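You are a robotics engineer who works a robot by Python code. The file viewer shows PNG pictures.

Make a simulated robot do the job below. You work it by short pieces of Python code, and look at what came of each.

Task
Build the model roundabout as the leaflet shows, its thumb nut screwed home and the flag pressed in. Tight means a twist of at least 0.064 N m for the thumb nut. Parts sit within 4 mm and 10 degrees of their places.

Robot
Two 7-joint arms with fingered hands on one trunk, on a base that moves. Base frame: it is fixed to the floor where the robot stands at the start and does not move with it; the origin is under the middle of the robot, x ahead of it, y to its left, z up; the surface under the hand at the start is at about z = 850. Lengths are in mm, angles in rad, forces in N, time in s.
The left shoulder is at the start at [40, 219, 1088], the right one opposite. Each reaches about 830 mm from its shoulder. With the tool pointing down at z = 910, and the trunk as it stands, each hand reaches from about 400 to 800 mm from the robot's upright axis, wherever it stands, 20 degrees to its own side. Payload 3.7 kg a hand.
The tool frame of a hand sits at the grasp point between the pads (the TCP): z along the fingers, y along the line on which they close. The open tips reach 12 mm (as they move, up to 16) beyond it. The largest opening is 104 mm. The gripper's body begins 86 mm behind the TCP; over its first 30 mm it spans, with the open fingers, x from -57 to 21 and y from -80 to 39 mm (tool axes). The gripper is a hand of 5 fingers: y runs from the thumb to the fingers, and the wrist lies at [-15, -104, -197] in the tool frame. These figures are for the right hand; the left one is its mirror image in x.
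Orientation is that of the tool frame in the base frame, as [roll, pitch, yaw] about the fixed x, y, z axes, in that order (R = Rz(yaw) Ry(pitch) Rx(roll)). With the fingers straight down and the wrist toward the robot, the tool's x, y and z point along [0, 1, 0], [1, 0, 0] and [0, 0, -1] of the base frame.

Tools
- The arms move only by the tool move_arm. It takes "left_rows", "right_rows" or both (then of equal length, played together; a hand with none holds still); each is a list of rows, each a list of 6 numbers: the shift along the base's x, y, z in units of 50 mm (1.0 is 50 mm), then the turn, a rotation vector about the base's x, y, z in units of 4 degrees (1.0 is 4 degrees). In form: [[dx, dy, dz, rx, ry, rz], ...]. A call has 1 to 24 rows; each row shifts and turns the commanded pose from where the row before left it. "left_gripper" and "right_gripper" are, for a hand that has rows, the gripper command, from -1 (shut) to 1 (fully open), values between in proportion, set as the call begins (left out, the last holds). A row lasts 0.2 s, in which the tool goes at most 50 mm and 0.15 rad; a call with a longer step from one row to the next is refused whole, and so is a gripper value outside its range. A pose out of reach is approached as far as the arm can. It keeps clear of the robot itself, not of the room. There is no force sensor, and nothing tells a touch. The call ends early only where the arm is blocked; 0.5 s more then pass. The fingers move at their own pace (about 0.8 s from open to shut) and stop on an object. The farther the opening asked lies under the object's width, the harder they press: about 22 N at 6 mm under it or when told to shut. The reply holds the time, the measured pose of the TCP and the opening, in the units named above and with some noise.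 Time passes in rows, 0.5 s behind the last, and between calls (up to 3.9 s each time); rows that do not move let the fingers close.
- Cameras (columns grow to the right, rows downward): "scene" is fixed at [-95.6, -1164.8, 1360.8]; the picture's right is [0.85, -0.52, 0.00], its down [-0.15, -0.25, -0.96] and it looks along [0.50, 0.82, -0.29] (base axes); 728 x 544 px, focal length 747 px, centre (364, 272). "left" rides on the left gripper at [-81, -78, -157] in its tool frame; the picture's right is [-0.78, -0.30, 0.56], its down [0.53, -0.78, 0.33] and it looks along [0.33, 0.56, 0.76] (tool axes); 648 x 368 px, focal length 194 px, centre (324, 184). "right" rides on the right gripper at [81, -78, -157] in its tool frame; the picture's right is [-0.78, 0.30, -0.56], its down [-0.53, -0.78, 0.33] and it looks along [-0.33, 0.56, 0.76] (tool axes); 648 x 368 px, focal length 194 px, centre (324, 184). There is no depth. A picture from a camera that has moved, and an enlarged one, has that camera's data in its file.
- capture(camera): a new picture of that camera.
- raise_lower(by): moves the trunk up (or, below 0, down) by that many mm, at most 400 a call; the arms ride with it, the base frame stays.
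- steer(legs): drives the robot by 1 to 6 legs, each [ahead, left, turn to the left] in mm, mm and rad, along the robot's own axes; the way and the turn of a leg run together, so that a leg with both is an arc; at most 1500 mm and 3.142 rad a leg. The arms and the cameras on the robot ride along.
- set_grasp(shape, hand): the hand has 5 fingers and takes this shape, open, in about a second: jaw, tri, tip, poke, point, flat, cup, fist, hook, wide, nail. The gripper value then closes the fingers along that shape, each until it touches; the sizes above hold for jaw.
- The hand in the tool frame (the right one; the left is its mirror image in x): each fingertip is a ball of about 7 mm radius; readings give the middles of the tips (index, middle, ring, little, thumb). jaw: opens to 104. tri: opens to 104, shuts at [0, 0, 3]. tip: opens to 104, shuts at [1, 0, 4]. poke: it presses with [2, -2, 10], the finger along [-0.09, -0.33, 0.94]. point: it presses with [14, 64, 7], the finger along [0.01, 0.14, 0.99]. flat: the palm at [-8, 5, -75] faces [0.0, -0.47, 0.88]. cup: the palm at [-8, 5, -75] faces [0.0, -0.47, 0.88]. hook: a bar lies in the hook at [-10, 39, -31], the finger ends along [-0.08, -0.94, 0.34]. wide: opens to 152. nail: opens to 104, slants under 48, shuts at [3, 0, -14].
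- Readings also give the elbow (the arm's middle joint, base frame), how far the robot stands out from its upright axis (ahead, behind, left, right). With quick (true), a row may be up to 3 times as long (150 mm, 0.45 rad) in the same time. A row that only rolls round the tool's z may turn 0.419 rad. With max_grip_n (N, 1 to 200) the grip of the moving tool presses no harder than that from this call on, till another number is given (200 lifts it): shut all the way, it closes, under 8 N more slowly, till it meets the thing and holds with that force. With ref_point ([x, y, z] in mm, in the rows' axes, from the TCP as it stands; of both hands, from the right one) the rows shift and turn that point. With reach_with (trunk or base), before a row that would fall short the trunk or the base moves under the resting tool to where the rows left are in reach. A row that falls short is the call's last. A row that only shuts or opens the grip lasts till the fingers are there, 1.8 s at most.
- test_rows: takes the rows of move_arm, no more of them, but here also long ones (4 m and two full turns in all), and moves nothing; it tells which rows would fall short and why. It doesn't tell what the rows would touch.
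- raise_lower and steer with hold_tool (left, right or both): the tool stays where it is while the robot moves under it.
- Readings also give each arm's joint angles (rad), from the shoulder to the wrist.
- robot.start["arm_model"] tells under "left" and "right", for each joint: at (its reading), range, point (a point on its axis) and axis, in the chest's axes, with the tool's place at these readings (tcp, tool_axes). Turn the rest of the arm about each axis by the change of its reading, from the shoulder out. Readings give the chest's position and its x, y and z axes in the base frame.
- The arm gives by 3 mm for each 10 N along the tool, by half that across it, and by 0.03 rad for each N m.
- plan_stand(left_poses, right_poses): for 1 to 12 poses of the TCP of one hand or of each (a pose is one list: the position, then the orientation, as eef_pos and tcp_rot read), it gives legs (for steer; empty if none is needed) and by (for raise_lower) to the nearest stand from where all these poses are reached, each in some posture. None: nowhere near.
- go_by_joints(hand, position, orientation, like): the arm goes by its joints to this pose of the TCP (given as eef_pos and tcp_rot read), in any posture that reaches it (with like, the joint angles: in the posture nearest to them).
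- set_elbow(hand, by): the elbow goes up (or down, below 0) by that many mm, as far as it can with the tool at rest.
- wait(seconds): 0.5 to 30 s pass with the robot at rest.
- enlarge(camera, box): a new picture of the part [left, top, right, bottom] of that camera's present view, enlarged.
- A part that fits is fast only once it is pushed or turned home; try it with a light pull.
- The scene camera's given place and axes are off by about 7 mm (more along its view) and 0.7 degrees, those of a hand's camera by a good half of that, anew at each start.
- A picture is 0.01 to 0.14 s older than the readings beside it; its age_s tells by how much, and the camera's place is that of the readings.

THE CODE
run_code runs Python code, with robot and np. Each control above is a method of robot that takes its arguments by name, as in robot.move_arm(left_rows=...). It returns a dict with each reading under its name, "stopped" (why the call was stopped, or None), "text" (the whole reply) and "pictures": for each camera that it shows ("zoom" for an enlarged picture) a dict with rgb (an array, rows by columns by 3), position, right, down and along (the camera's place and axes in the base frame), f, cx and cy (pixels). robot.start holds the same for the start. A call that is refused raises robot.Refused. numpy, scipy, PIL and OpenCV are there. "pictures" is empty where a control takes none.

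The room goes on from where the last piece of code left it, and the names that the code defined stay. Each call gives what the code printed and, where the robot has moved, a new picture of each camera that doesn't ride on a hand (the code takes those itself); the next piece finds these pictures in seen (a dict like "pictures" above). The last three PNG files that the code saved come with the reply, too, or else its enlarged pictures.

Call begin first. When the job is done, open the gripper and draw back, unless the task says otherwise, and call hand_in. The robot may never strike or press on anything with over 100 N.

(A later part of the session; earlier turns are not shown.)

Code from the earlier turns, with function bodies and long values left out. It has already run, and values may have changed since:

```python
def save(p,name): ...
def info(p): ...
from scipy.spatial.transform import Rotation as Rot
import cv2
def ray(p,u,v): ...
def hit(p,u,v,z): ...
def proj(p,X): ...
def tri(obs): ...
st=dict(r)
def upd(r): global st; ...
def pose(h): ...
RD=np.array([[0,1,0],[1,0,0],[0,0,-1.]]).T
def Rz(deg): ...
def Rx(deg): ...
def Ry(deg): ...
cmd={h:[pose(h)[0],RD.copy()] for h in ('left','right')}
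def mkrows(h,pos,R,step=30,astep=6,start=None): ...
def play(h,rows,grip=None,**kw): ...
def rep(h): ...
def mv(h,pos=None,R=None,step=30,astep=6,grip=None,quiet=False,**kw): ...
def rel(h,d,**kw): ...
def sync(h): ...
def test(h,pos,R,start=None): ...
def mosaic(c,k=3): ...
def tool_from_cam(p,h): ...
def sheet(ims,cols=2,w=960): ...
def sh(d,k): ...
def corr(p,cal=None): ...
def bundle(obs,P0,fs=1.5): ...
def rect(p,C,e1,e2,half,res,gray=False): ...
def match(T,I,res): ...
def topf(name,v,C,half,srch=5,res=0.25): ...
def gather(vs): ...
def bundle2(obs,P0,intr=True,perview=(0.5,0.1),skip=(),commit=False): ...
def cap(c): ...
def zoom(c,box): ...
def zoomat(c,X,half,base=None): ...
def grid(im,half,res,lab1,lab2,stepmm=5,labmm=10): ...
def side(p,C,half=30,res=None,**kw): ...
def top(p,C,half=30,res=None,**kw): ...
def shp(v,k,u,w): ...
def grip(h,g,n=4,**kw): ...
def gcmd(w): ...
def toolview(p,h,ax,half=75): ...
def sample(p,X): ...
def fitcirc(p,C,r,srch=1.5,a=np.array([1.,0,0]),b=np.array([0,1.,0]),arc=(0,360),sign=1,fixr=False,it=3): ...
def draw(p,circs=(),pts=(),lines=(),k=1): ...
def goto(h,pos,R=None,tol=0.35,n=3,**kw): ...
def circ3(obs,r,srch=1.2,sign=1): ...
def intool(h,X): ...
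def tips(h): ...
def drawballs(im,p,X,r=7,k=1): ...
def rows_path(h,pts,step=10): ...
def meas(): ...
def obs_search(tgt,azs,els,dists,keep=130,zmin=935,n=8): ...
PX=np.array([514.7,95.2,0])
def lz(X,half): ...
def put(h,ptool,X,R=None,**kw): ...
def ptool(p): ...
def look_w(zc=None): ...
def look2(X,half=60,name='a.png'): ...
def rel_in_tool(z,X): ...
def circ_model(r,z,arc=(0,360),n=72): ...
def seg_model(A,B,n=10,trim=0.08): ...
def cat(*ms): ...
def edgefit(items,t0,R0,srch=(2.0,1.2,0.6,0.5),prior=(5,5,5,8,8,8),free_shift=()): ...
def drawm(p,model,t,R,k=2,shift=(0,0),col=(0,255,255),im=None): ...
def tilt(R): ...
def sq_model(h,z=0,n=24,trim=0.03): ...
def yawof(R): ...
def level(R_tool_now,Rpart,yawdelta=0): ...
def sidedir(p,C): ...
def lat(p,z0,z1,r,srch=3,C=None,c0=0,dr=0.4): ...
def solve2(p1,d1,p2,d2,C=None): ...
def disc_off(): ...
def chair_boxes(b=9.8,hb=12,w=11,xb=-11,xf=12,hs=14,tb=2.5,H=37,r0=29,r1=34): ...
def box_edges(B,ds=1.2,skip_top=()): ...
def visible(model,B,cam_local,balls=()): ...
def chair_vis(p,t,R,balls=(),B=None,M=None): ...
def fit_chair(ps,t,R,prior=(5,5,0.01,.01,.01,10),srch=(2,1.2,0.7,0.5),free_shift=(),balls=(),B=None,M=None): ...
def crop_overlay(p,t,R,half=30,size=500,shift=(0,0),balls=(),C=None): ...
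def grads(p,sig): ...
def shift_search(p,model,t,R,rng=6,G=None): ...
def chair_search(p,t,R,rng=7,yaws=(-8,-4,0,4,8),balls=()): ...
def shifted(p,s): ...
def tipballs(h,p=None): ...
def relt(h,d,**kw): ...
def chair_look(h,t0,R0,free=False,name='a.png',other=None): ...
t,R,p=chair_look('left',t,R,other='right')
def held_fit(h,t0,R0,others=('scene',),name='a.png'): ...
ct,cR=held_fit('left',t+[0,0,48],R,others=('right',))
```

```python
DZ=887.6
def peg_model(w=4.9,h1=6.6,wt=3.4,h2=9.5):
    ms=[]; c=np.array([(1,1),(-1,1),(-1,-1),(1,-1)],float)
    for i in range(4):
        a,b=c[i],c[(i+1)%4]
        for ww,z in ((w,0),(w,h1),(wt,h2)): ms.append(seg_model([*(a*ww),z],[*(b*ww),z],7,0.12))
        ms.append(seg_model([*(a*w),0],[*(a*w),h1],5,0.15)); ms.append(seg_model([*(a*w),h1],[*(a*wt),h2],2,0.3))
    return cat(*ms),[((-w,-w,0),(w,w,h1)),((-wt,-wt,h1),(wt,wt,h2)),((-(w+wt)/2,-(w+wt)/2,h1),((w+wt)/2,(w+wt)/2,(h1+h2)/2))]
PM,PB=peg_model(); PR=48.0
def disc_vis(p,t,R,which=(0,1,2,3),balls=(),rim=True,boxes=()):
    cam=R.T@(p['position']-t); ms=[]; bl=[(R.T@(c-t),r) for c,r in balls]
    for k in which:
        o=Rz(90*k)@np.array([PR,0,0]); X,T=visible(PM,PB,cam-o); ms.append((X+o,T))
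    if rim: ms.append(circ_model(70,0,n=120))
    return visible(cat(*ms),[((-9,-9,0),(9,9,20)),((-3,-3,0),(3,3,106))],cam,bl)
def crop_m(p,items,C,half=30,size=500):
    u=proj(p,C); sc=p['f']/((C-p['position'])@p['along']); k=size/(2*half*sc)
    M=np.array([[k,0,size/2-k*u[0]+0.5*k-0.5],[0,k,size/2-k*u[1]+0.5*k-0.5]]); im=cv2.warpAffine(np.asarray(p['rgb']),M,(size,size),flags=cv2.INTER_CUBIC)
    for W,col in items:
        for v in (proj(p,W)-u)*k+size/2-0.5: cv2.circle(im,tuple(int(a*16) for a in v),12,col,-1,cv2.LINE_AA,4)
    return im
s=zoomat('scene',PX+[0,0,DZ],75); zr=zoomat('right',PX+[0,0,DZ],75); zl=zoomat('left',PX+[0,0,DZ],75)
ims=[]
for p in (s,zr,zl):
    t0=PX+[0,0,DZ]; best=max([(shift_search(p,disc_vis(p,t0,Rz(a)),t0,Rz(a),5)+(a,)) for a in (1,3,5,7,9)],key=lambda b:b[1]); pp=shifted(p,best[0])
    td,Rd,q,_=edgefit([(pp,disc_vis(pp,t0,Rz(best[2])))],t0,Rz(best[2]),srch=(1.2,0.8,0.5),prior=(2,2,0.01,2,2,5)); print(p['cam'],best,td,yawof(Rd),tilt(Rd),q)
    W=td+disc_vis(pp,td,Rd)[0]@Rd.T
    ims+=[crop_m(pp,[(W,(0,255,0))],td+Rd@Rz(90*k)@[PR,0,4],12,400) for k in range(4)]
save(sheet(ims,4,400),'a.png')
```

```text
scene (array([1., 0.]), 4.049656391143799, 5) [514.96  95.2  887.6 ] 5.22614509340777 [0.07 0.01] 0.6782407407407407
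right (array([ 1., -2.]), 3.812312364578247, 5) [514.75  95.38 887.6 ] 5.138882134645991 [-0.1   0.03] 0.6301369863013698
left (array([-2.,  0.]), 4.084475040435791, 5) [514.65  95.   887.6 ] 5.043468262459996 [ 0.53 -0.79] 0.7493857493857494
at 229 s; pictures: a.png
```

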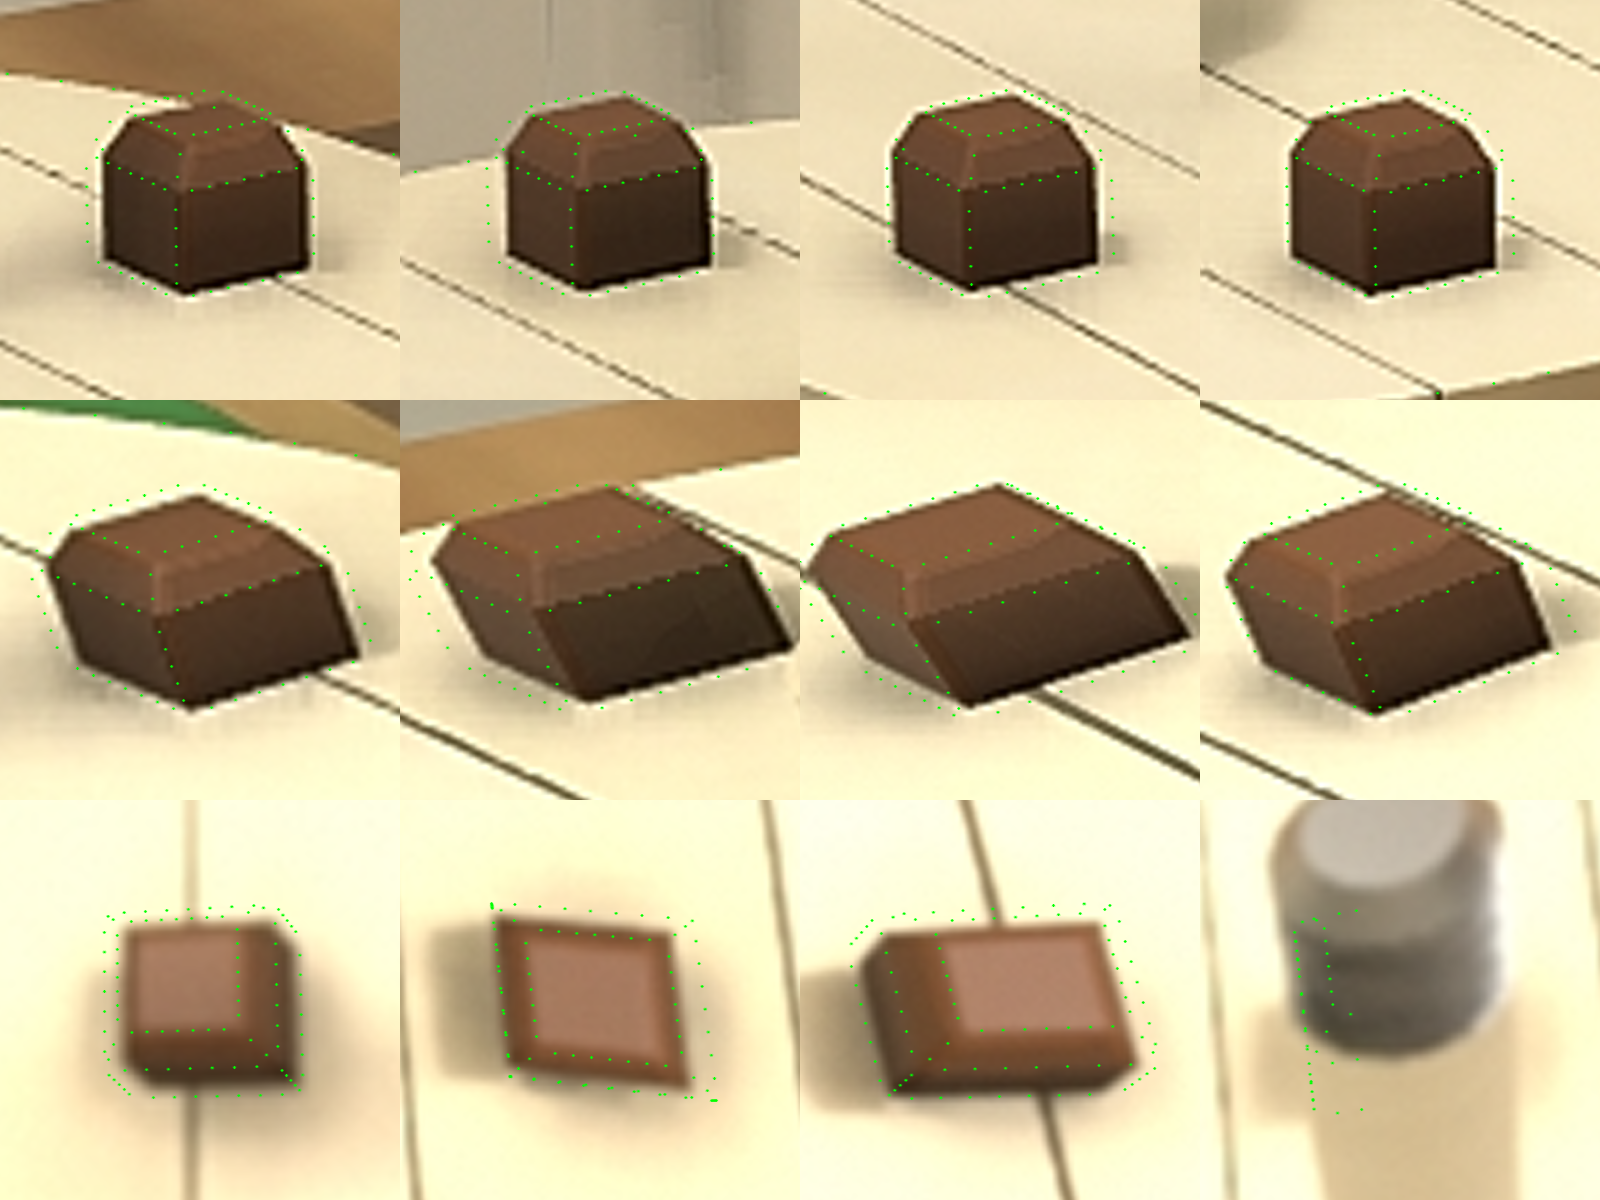

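```python
PM,PB=peg_model(4.45,6.4,3.1,9.0); PR=47.6
DISC=[PX+[0,0,DZ],Rz(5.1)]
def seat_pose(k):
    td,Rd=DISC; Rk=Rd@Rz(90*k); return td+Rk@[PR,0,0],Rk@Rz(90)
def hand_for(ct,cR,k,dz):
    ts,Rs=seat_pose(k); Rh=Rs@cR.T; return ts+[0,0,dz]-Rh@ct,Rh
def locate_disc(p,which,balls=(),yaws=(0,),rng=4,fit_yaw=False):
    td,Rd=DISC
    best=max([shift_search(p,disc_vis(p,td,Rd@Rz(a),which,balls),td,Rd@Rz(a),rng)+(a,) for a in yaws],key=lambda b:b[1]); pp=shifted(p,best[0]); R0_=Rd@Rz(best[2])
    t,R,q,shf=edgefit([(pp,disc_vis(pp,td,R0_,which,balls))],td,R0_,srch=(1.0,0.6,0.5),prior=(.001,.001,.001,.01,.01,5 if fit_yaw else 0.01),free_shift=(0,))
    return shifted(pp,shf[0]),yawof(R),q
def chair_vs_peg(h,k,ct,cR,cams,which=(0,1,2,3),name='a.png'):
    Pt,Rt=pose(h); t=Pt+Rt@ct; R=Rt@cR; ts,Rs=seat_pose(k); bl=tipballs(h); ps=[]
    for c in cams:
        p=zoomat(c,(ts*2+PX+[0,0,DZ])/3+[0,0,10],55)
        pp,yw,q=locate_disc(p,which,bl+[(t+R@[0,0,8],14)],fit_yaw=True); ps.append(pp); print('  ',c,'disc yaw',round(yw,2),'q',round(q,2),'shift px',round(pp['cx']-p['cx'],1),round(pp['cy']-p['cy'],1))
    o=[]
    for p in ps:
        C=t+R@[0,0,12]; s_,v=shift_search(p,chair_vis(p,t,R,bl),t,R,4); o.append((p,*(proj(p,C)+s_)))
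    X,e=tri(o); t=t+X-C
    t,R,q,_=fit_chair(ps,t,R,prior=(3,3,3,4,4,4),srch=(1.0,0.7,0.5),balls=bl)
    off=t-ts; er=Rot.from_matrix(R@Rs.T).as_rotvec(degrees=True)
    print('chair - seat',off,'rot',er,'q',round(q,2),'tri',e)
    td,Rd=DISC
    save(sheet([crop_m(p,[(t+chair_vis(p,t,R,bl)[0]@R.T,(0,255,0)),(td+disc_vis(p,td,Rd,which,bl)[0]@Rd.T,(0,200,255))],ts+[0,0,20],32,620) for p in ps],len(ps),620),name)
    return off,er
Ph,Rh=hand_for(ct,cR,1,16); print(Ph,Rot.from_matrix(Rh@RD.T).as_rotvec(degrees=True))
print(test('left',Ph,Rh).split('\n')[0])
mv('left',[620,140,965],step=15); mv('left',[590,175,965],Rh); mv('left',Ph+[0,25,35],step=20); mv('left',Ph+[0,0,10],step=10); mv('left',Ph,step=4)
print(st['left_elbow'],st['left_fingertips'])
off,er=chair_vs_peg('left',1,ct,cR,('left','scene','right'))
```

```text
[508.33 139.15 919.94] [1.42 2.72 9.02]
every row is in reach
left t 230.5 pos [621.8 139.  966.9] err [ 1.8 -1.   1.9] roterr [-0.03 -0.02 -0.  ] w 18.7
left t 233.0 pos [591.9 174.9 965.8] err [ 1.9 -0.1  0.8] roterr [0.08 0.09 0.02] w 17.9
left t 234.5 pos [508.9 164.4 956.3] err [0.57 0.25 1.36] roterr [ 0.1  -0.03 -0.1 ] w 17.6
left t 235.6 pos [509.4 139.1 930.3] err [ 1.07 -0.05  0.36] roterr [0.12 0.21 0.02] w 18.2
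left t 236.5 pos [508.9 137.9 921.5] err [ 0.57 -1.25  1.56] roterr [-0.05  0.18 -0.03] w 18.8
[279.5, 373.0, 1226.4] [[-9.1, 15.3, 4.2], [9.5, 15.2, 2.5], [25.0, -4.7, -64.9], [37.1, -6.2, -71.5], [0.5, -18.3, 3.7]]
   left disc yaw 4.62 q 0.42 shift px -0.5 0.0
   scene disc yaw 4.6 q 0.83 shift px 1.7 -0.3
   right disc yaw 4.59 q 0.48 shift px 0.5 -3.1
chair - seat [-1.61 -2.21 19.93] rot [ 1.64 -0.65 -1.02] q 0.88 tri [0.13, 0.14, 0.1]
at 237 s; pictures: scene, a.png
```

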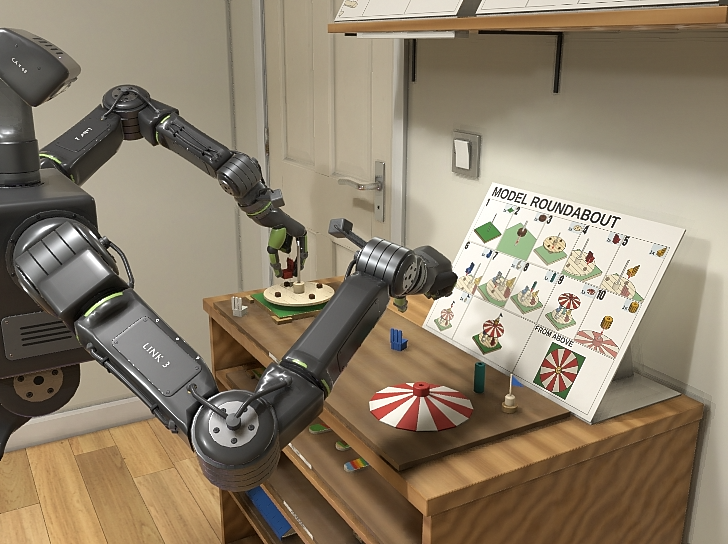

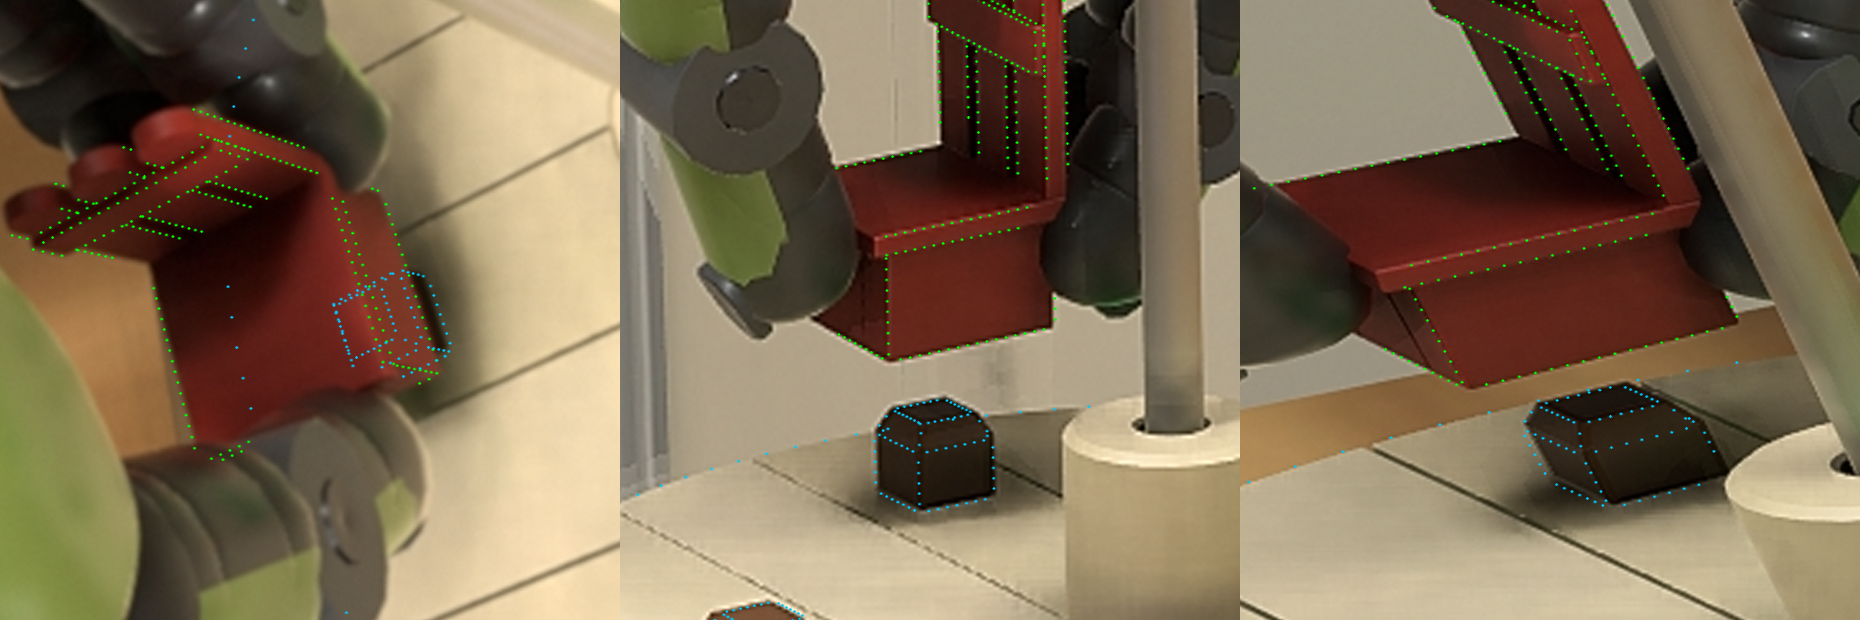

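```python
DISC[1]=Rz(4.6)
def retool(h,k,off,er):
    ts,Rs=seat_pose(k); Pt,Rt=pose(h); R=Rot.from_rotvec(er,degrees=True).as_matrix()@Rs
    return Rt.T@(ts+off-Pt),Rt.T@R
DISC[1]=Rz(5.1); ct,cR=retool('left',1,off,er); DISC[1]=Rz(4.6); print(ct)
cmd['left'][0]=cmd['left'][0]+np.array([1.1,-0.4,1.0])
Ph,Rh=hand_for(ct,cR,1,11.5); mv('left',Ph,Rh,step=3)
off,er=chair_vs_peg('left',1,ct,cR,('left','scene','right'))
```

```text
[ 2.09  1.03 14.  ]
left t 237.6 pos [512.7 140.7 913.5] err [1.59 0.16 0.36] roterr [ 0.01  0.07 -0.17] w 18.8
   left disc yaw 4.71 q 0.41 shift px -1.2 -0.8
   scene disc yaw 4.69 q 0.81 shift px 1.6 -0.2
   right disc yaw 4.6 q 0.46 shift px 0.2 -2.8
chair - seat [ 0.24 -0.46 11.07] rot [ 0.22  0.1  -0.04] q 0.92 tri [0.07, 0.07, 0.06]
at 238 s; pictures: scene, a.png
```

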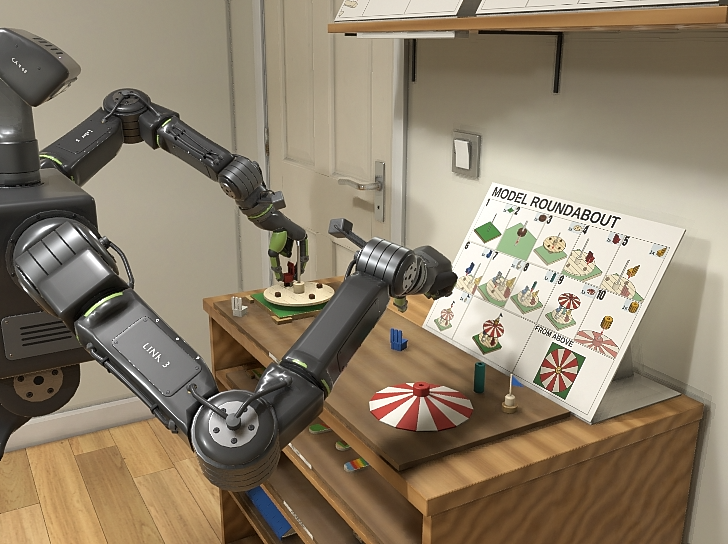

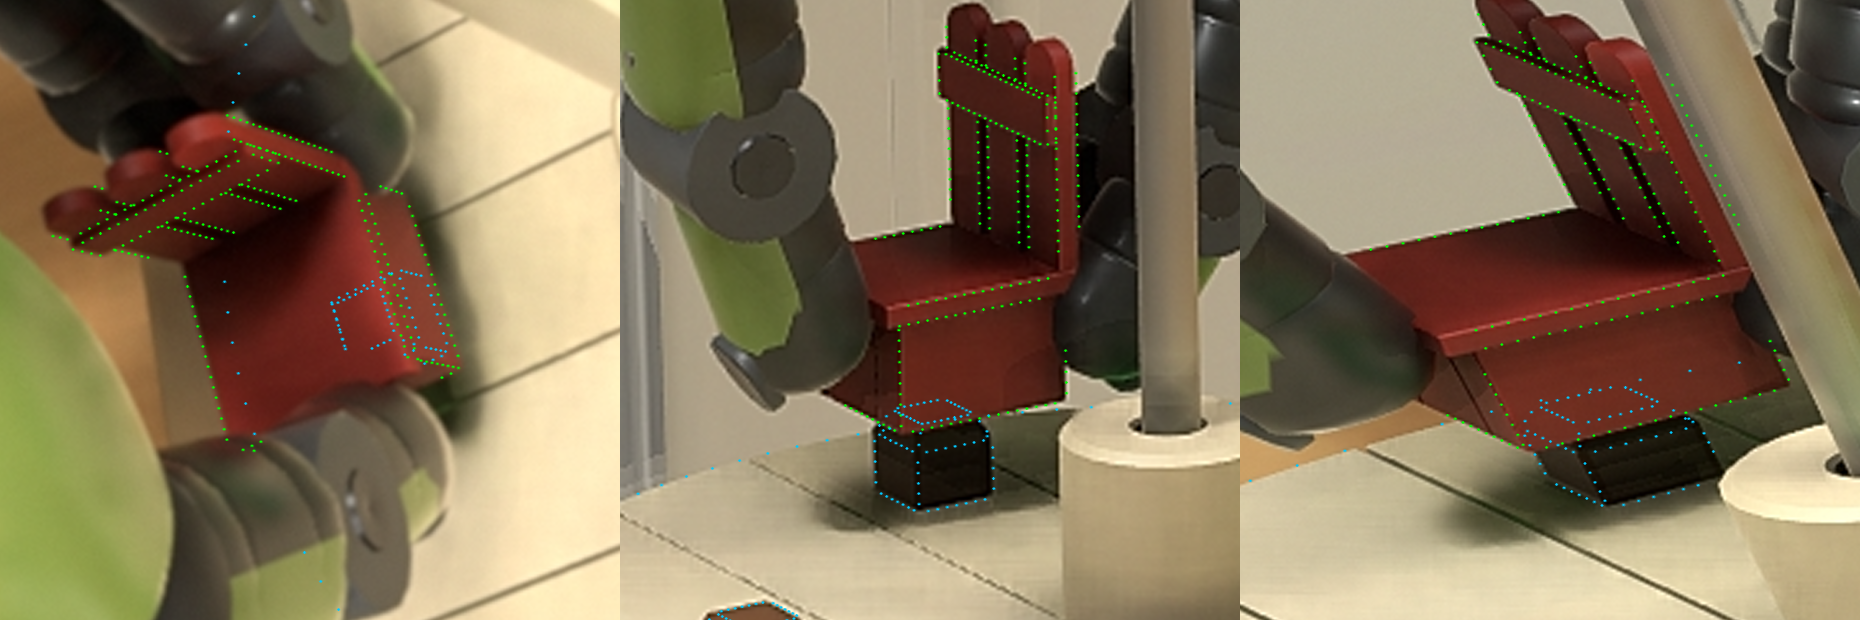

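```python
ct,cR=retool('left',1,off,er)
rel('left',[0,0.2,-7],step=1.2); print(st['left_fingertips'])
off,er=chair_vs_peg('left',1,ct,cR,('left','scene','right'))
```

```text
left t 239.1 pos [511.1 140.7 907. ] err [-0.01 -0.04  0.86] roterr [ 0.01  0.07 -0.17] w 18.0
[[-9.1, 15.3, 4.2], [9.5, 15.2, 2.5], [25.0, -4.7, -64.9], [37.1, -6.2, -71.5], [0.0, -17.2, 3.0]]
   left disc yaw 4.69 q 0.42 shift px -4.5 1.0
   scene disc yaw 4.89 q 0.62 shift px 2.6 -1.6
   right disc yaw 5.89 q 0.42 shift px -3.5 -5.8
chair - seat [ 0.15 -0.08  5.16] rot [ 3.63 -0.46  0.27] q 0.76 tri [0.07, 0.39, 0.39]
at 239 s; pictures: scene, a.png
```

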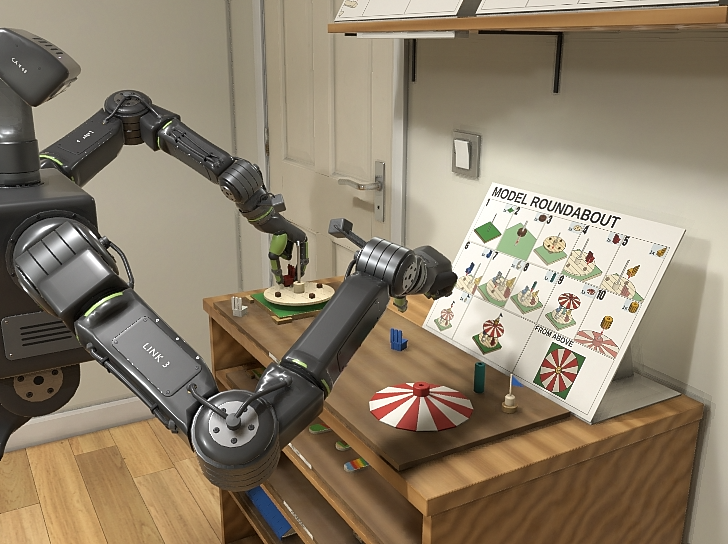

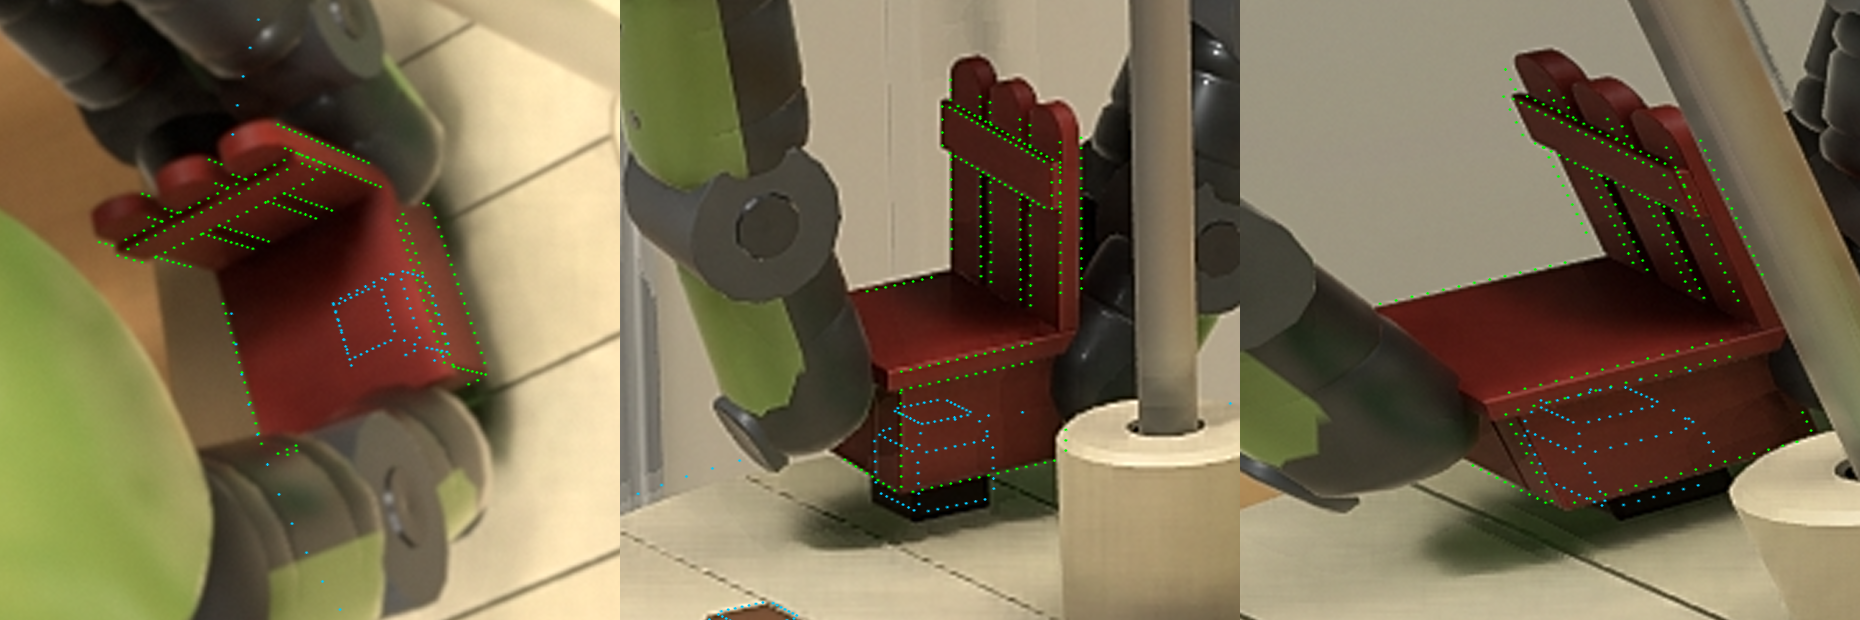

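```python
def seatview(k,cams=('scene','right'),name='a.png',half=26):
    ts,Rs=seat_pose(k); ims=[]
    for c in cams:
        p=zoomat(c,ts+[0,0,12],35); ims.append(side(p,ts+[0,0,12],half,res=2*half/700))
    save({'rgb':np.hstack(ims)},name)
grip('left',-1,3,max_grip_n=15); print(st['left_fingertips'])
rel('left',[0,0,-4],step=1); print(st['left_fingertips']); seatview(1,name='a.png')
rel('left',[0,0,-3],step=1); print(st['left_fingertips']); seatview(1,name='b.png')
```

```text
[[-7.7, 12.1, 3.9], [8.3, 14.0, 2.9], [25.1, -4.0, -66.0], [36.3, -5.9, -70.4], [-0.6, -13.7, 3.1]]
left t 240.7 pos [512.4 141.1 903.5] err [1.29 0.36 1.36] roterr [ 0.06  0.08 -0.39] w 14.5
[[-7.8, 12.1, 3.4], [8.3, 14.0, 2.9], [25.1, -4.0, -66.0], [36.3, -5.9, -70.4], [-0.6, -13.7, 3.1]]
left t 241.6 pos [512.2 138.8 901.7] err [ 1.09 -1.94  2.56] roterr [-0.03 -0.06 -0.22] w 15.5
[[-9.0, 12.1, 3.5], [8.3, 14.0, 2.9], [25.1, -4.0, -66.0], [35.7, -6.8, -70.5], [0.0, -14.6, 2.2]]
at 242 s; pictures: scene, a.png, b.png
```

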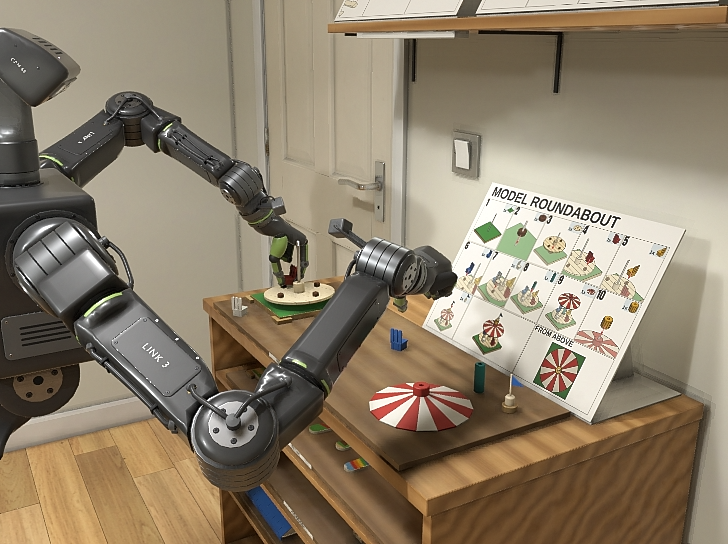

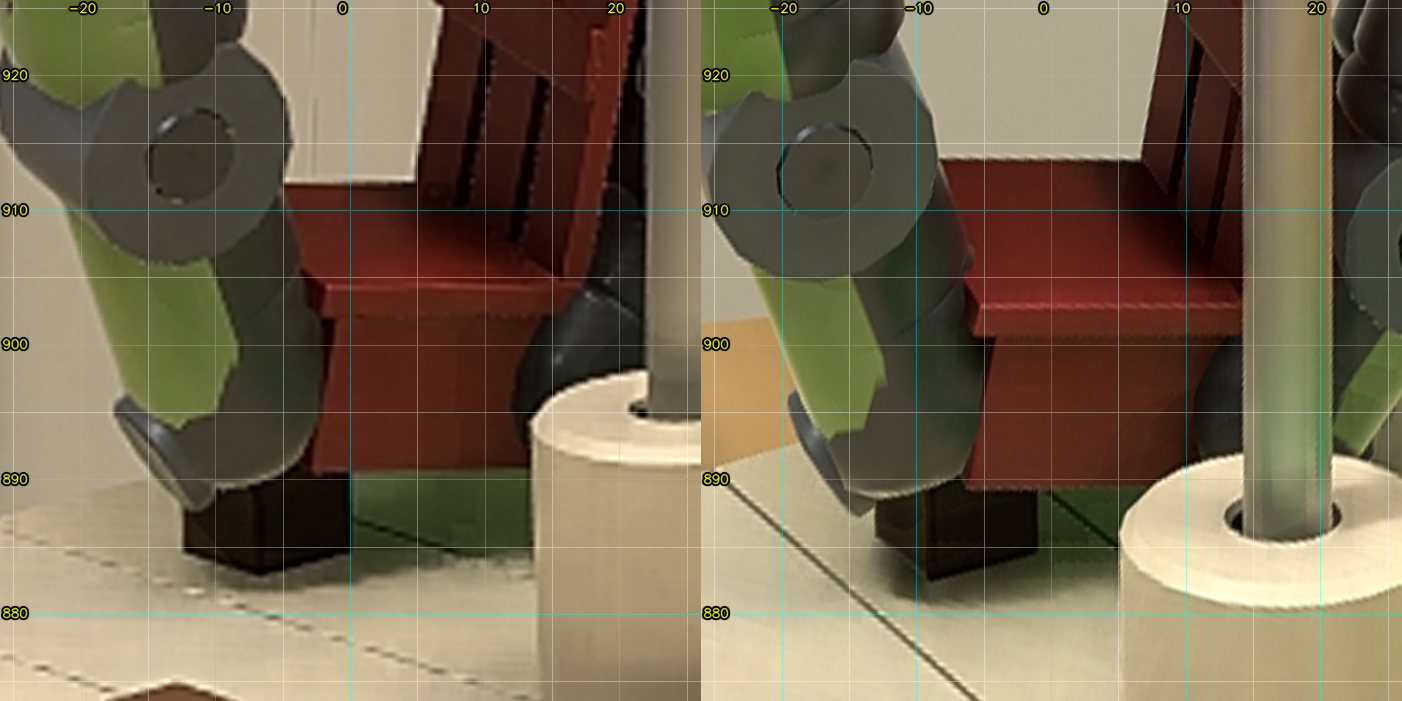

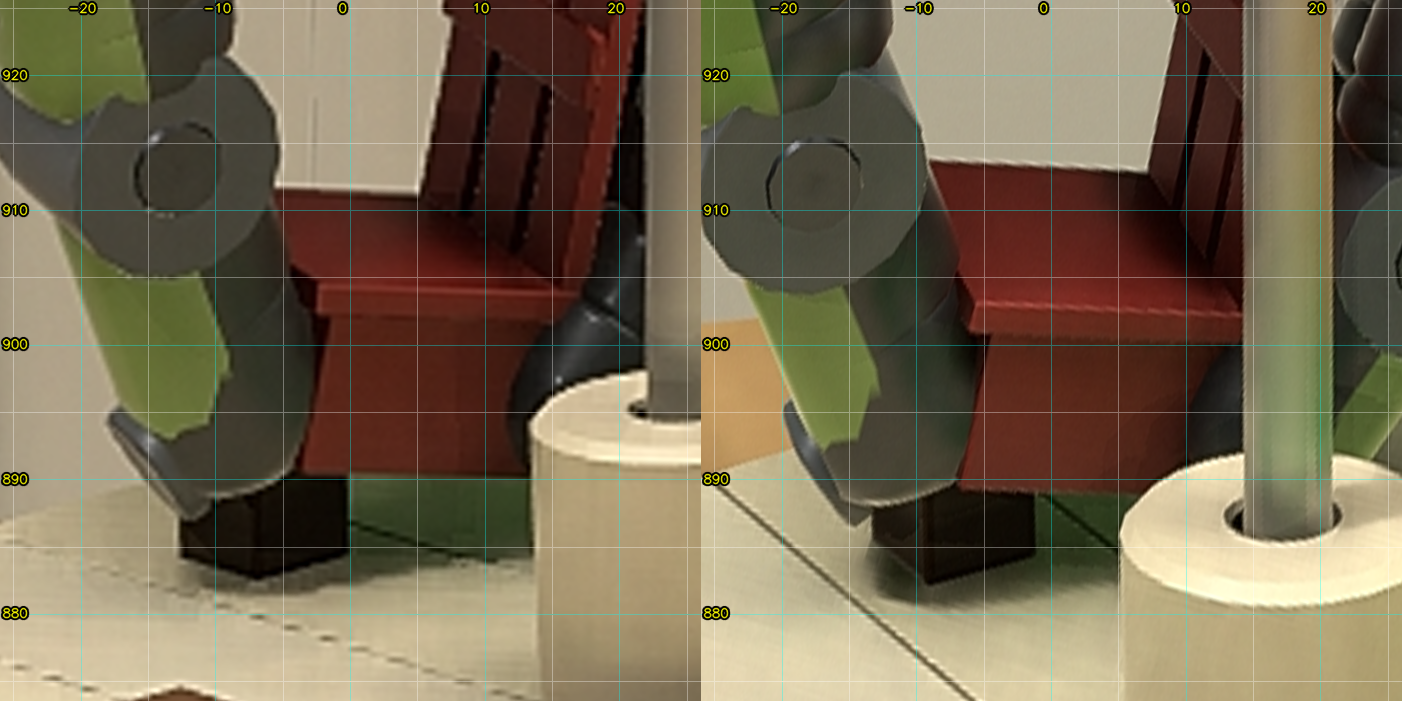

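```python
rel('left',[0,0,24],step=4); print(st['left_fingertips'])
Pt,Rt=pose('left')
s=zoomat('scene',PX+[0,0,DZ],75); pp,yw,q=locate_disc(s,(0,1,2,3),yaws=range(0,20,2),fit_yaw=True); print('disc',yw,q); DISC[1]=Rz(yw)
ims=[]
for c in ('scene','right'):
    p=zoomat(c,Pt,40); ims.append(side(p,Pt-[0,0,5],32,res=0.1))
ims.append(cv2.resize(zoomat('left',Pt,35)['rgb'],(1129,641)))
save({'rgb':np.hstack(ims[:2])},'a.png'); save({'rgb':ims[2]},'b.png')
```

```text
left t 243.1 pos [510.6 141.7 923.4] err [-0.51  0.96  0.26] roterr [ 0.12  0.09 -0.22] w 15.5
[[-9.0, 12.1, 3.5], [8.3, 14.0, 2.9], [25.1, -4.0, -66.0], [35.7, -6.8, -70.5], [0.8, -14.0, 1.7]]
disc 15.027037368520602 0.8402777777777778
at 243 s; pictures: scene, a.png, b.png
```

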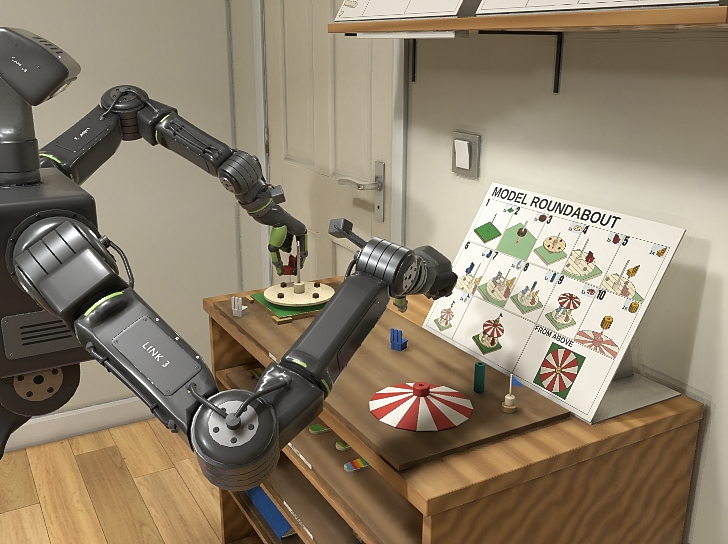

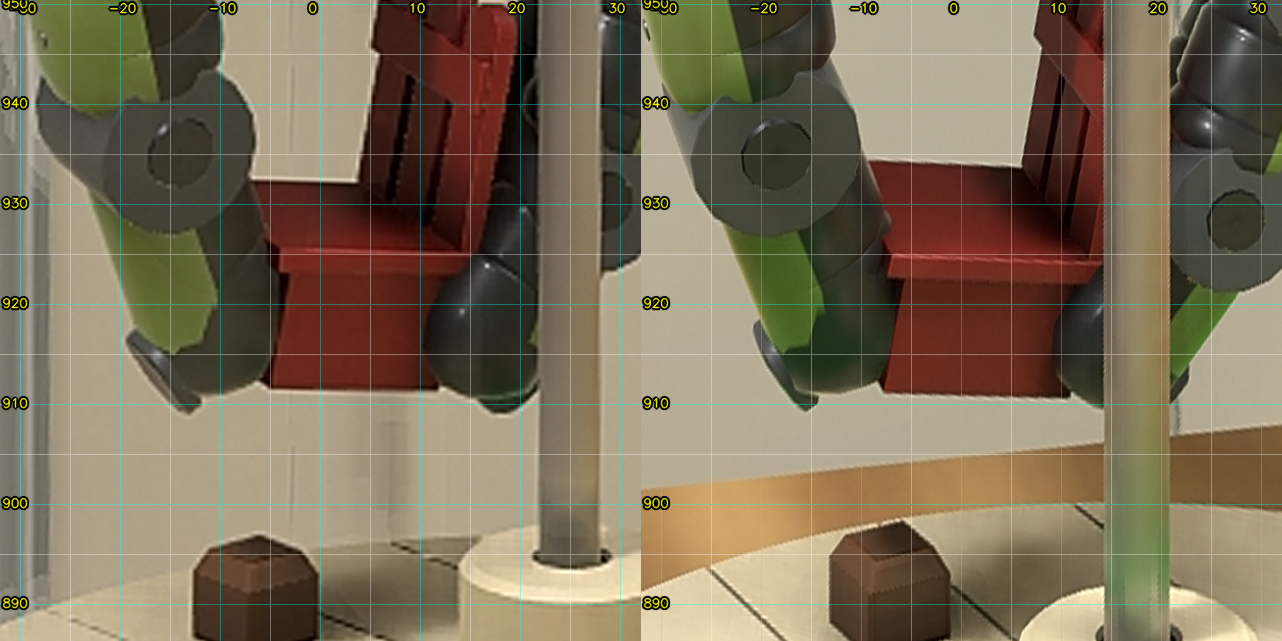

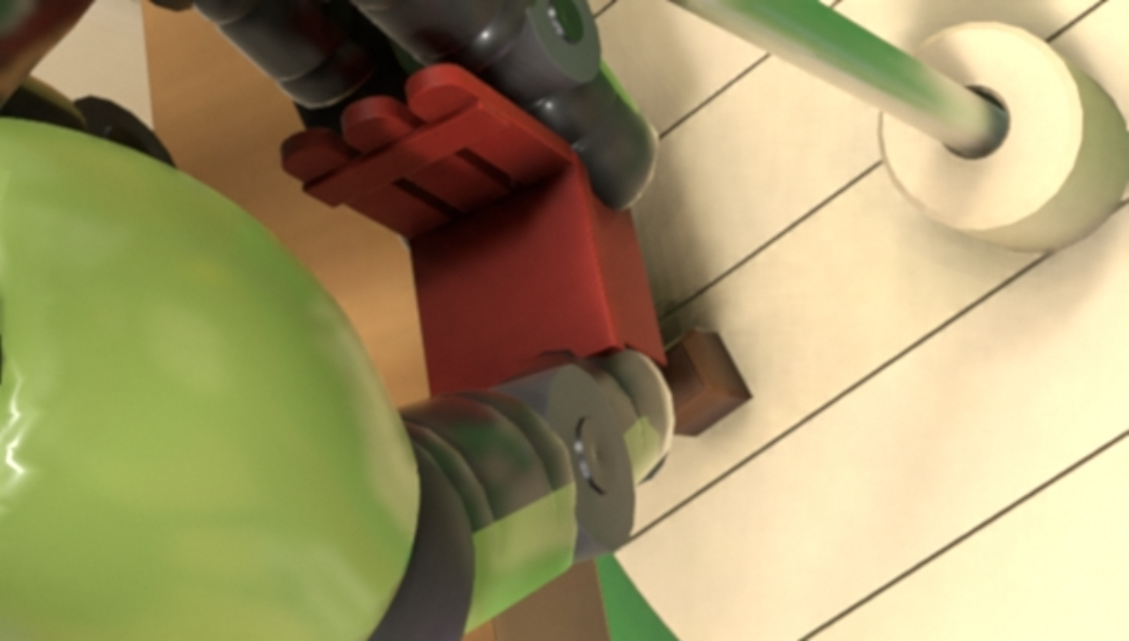

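```python
def held_fit2(h,t0,R0,cams,pit=(-12,-8,-4,0,4),rol=(-4,0,4),name='a.png'):
    bl=tipballs(h); ps=[zoomat(c,t0+R0@[0,0,15],36) for c in cams]; Gs=[grads(p,max(0.8,0.25*p['f']/((t0-p['position'])@p['along']))) for p in ps]
    best=(-1,); C=t0+R0@[0,0,12]
    for a in pit:
        for b in rol:
            R=R0@Ry(a)@Rx(b); t=C-R@[0,0,12]
            o=[shift_search(p,chair_vis(p,t,R,bl),t,R,6,G) for p,G in zip(ps,Gs)]; v=sum(x[1] for x in o)
            if v>best[0]: best=(v,a,b,R,t,o)
    v,a,b,R,t,o=best; X,e=tri([(p,*(proj(p,C)+s_[0])) for p,s_ in zip(ps,o)]); t=t+X-C
    ps=[shifted(p,proj(p,C)+s_[0]-proj(p,X)) for p,s_ in zip(ps,o)]
    t,R,q,shf=fit_chair(ps,t,R,prior=(1,1,1,5,5,5),srch=(1.2,0.8,0.6,0.5),free_shift=tuple(range(1,len(ps))),balls=bl)
    Pt,Rt=pose(h); print('search',a,b,e,'held chair',t,'yaw',round(yawof(R),1),'tilt',tilt(R),'q',round(q,2),'in tool',Rt.T@(t-Pt))
    save({'rgb':np.hstack([crop_overlay(p,t,R,half=35,size=600,shift=s_,balls=bl) for p,s_ in zip(ps,shf)])},name)
    return Rt.T@(t-Pt),Rt.T@R
Pt,Rt=pose('left')
ct,cR=held_fit2('left',Pt+Rt@ct+[1,0,4],Rt@cR,('scene','left','right'))
```

```text
search -8 -4 [0.4, 0.04, 0.39] held chair [510.37 144.55 914.39] yaw -176.8 tilt [3.42 9.31] q 0.83 in tool [2.82 0.82 8.99]
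at 243 s; pictures: a.png
```

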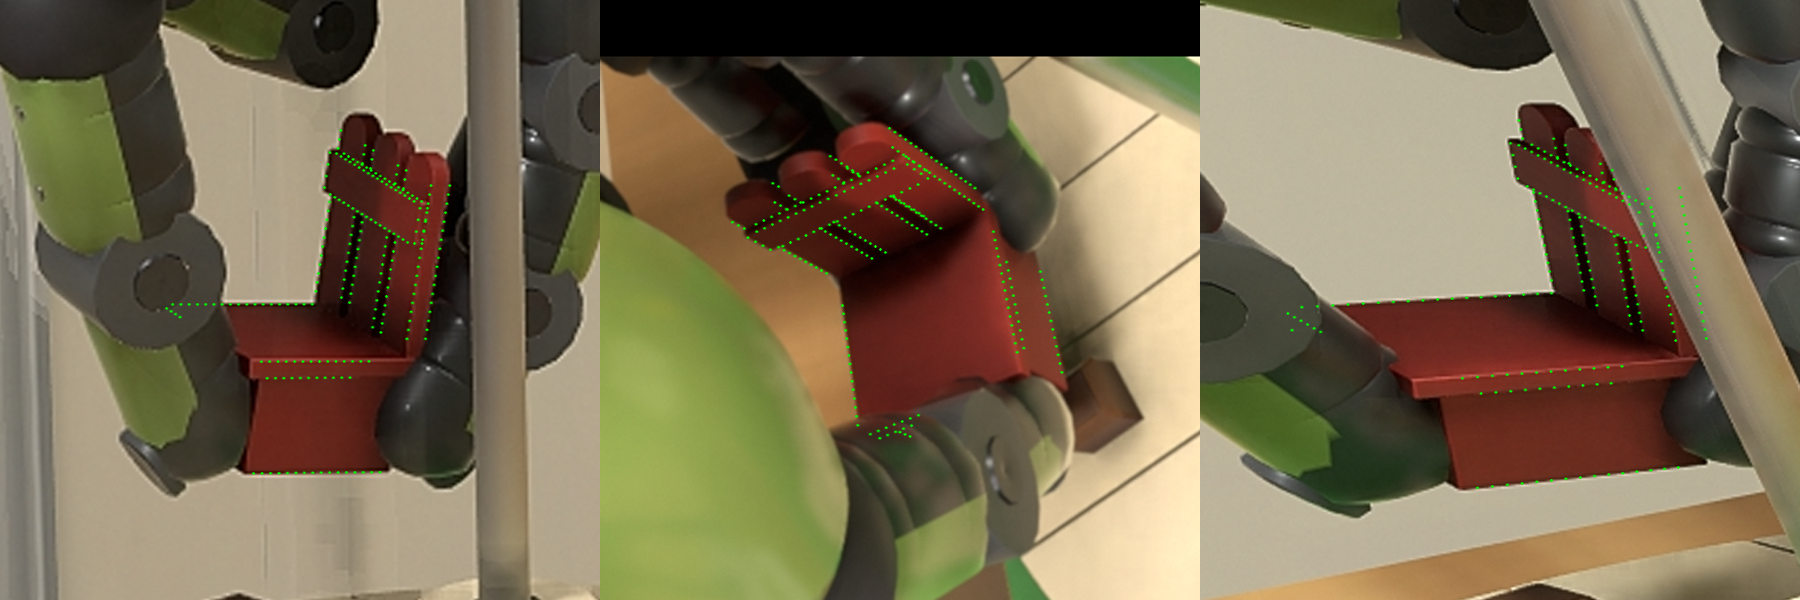

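```python
Ph,Rh=hand_for(ct,cR,1,22); print(Ph,Rot.from_matrix(Rh@RD.T).as_rotvec(degrees=True))
mv('left',Ph,Rh,step=4,astep=3)
mv('left',Ph-[0,0,10],step=3)
off,er=chair_vs_peg('left',1,ct,cR,('left','scene','right'),name='a.png'); ct,cR=retool('left',1,off,er)
Ph,Rh=hand_for(ct,cR,1,11); mv('left',Ph,Rh,step=3)
for f in (11,8,5):
    grip('left',-1,3,max_grip_n=f); print(f,st['left_grip_width'],st['left_fingertips'])
off,er=chair_vs_peg('left',1,ct,cR,('left','scene','right'),name='b.png')
```

```text
[501.62 138.65 918.68] [-3.68 -5.74 21.26]
left t 244.8 pos [500.7 139.1 919.8] err [-0.92  0.45  1.12] roterr [ 0.09  0.26 -0.06] w 15.0
left t 246.0 pos [500.7 138.8 908.5] err [-0.92  0.15 -0.18] roterr [ 0.14  0.28 -0.06] w 15.0
   left disc yaw 14.81 q 0.48 shift px -1.5 1.9
   scene disc yaw 15.05 q 0.85 shift px 3.3 -0.3
   right disc yaw 14.96 q 0.3 shift px 2.5 -3.4
chair - seat [-2.55 -0.63 11.28] rot [-1.24  0.19 -0.7 ] q 0.77 tri [0.22, 0.34, 0.38]
left t 246.6 pos [503.5 139.3 908.1] err [ 0.26  0.07 -0.08] roterr [-0.12  0.14 -0.27] w 15.0
11 14.8 [[-8.6, 12.2, 4.3], [8.9, 13.0, 1.7], [25.1, -4.0, -66.0], [35.7, -6.8, -70.5], [-0.3, -15.2, 2.8]]
8 15.0 [[-8.6, 12.2, 4.3], [8.9, 13.0, 1.7], [25.1, -4.0, -66.0], [35.7, -6.8, -70.5], [-0.3, -15.9, 2.4]]
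5 16.5 [[-8.6, 12.2, 4.3], [8.6, 13.9, 1.5], [25.1, -4.0, -66.0], [36.3, -5.9, -69.8], [-0.3, -15.9, 2.4]]
   left disc yaw 14.88 q 0.51 shift px -6.1 -5.2
   scene disc yaw 15.06 q 0.86 shift px 3.3 -0.3
   right disc yaw 14.97 q 0.29 shift px 2.9 -3.2
chair - seat [-1.59  0.03 11.78] rot [1.56 0.34 1.3 ] q 0.79 tri [0.01, 0.17, 0.16]
at 249 s; pictures: scene, a.png, b.png
```

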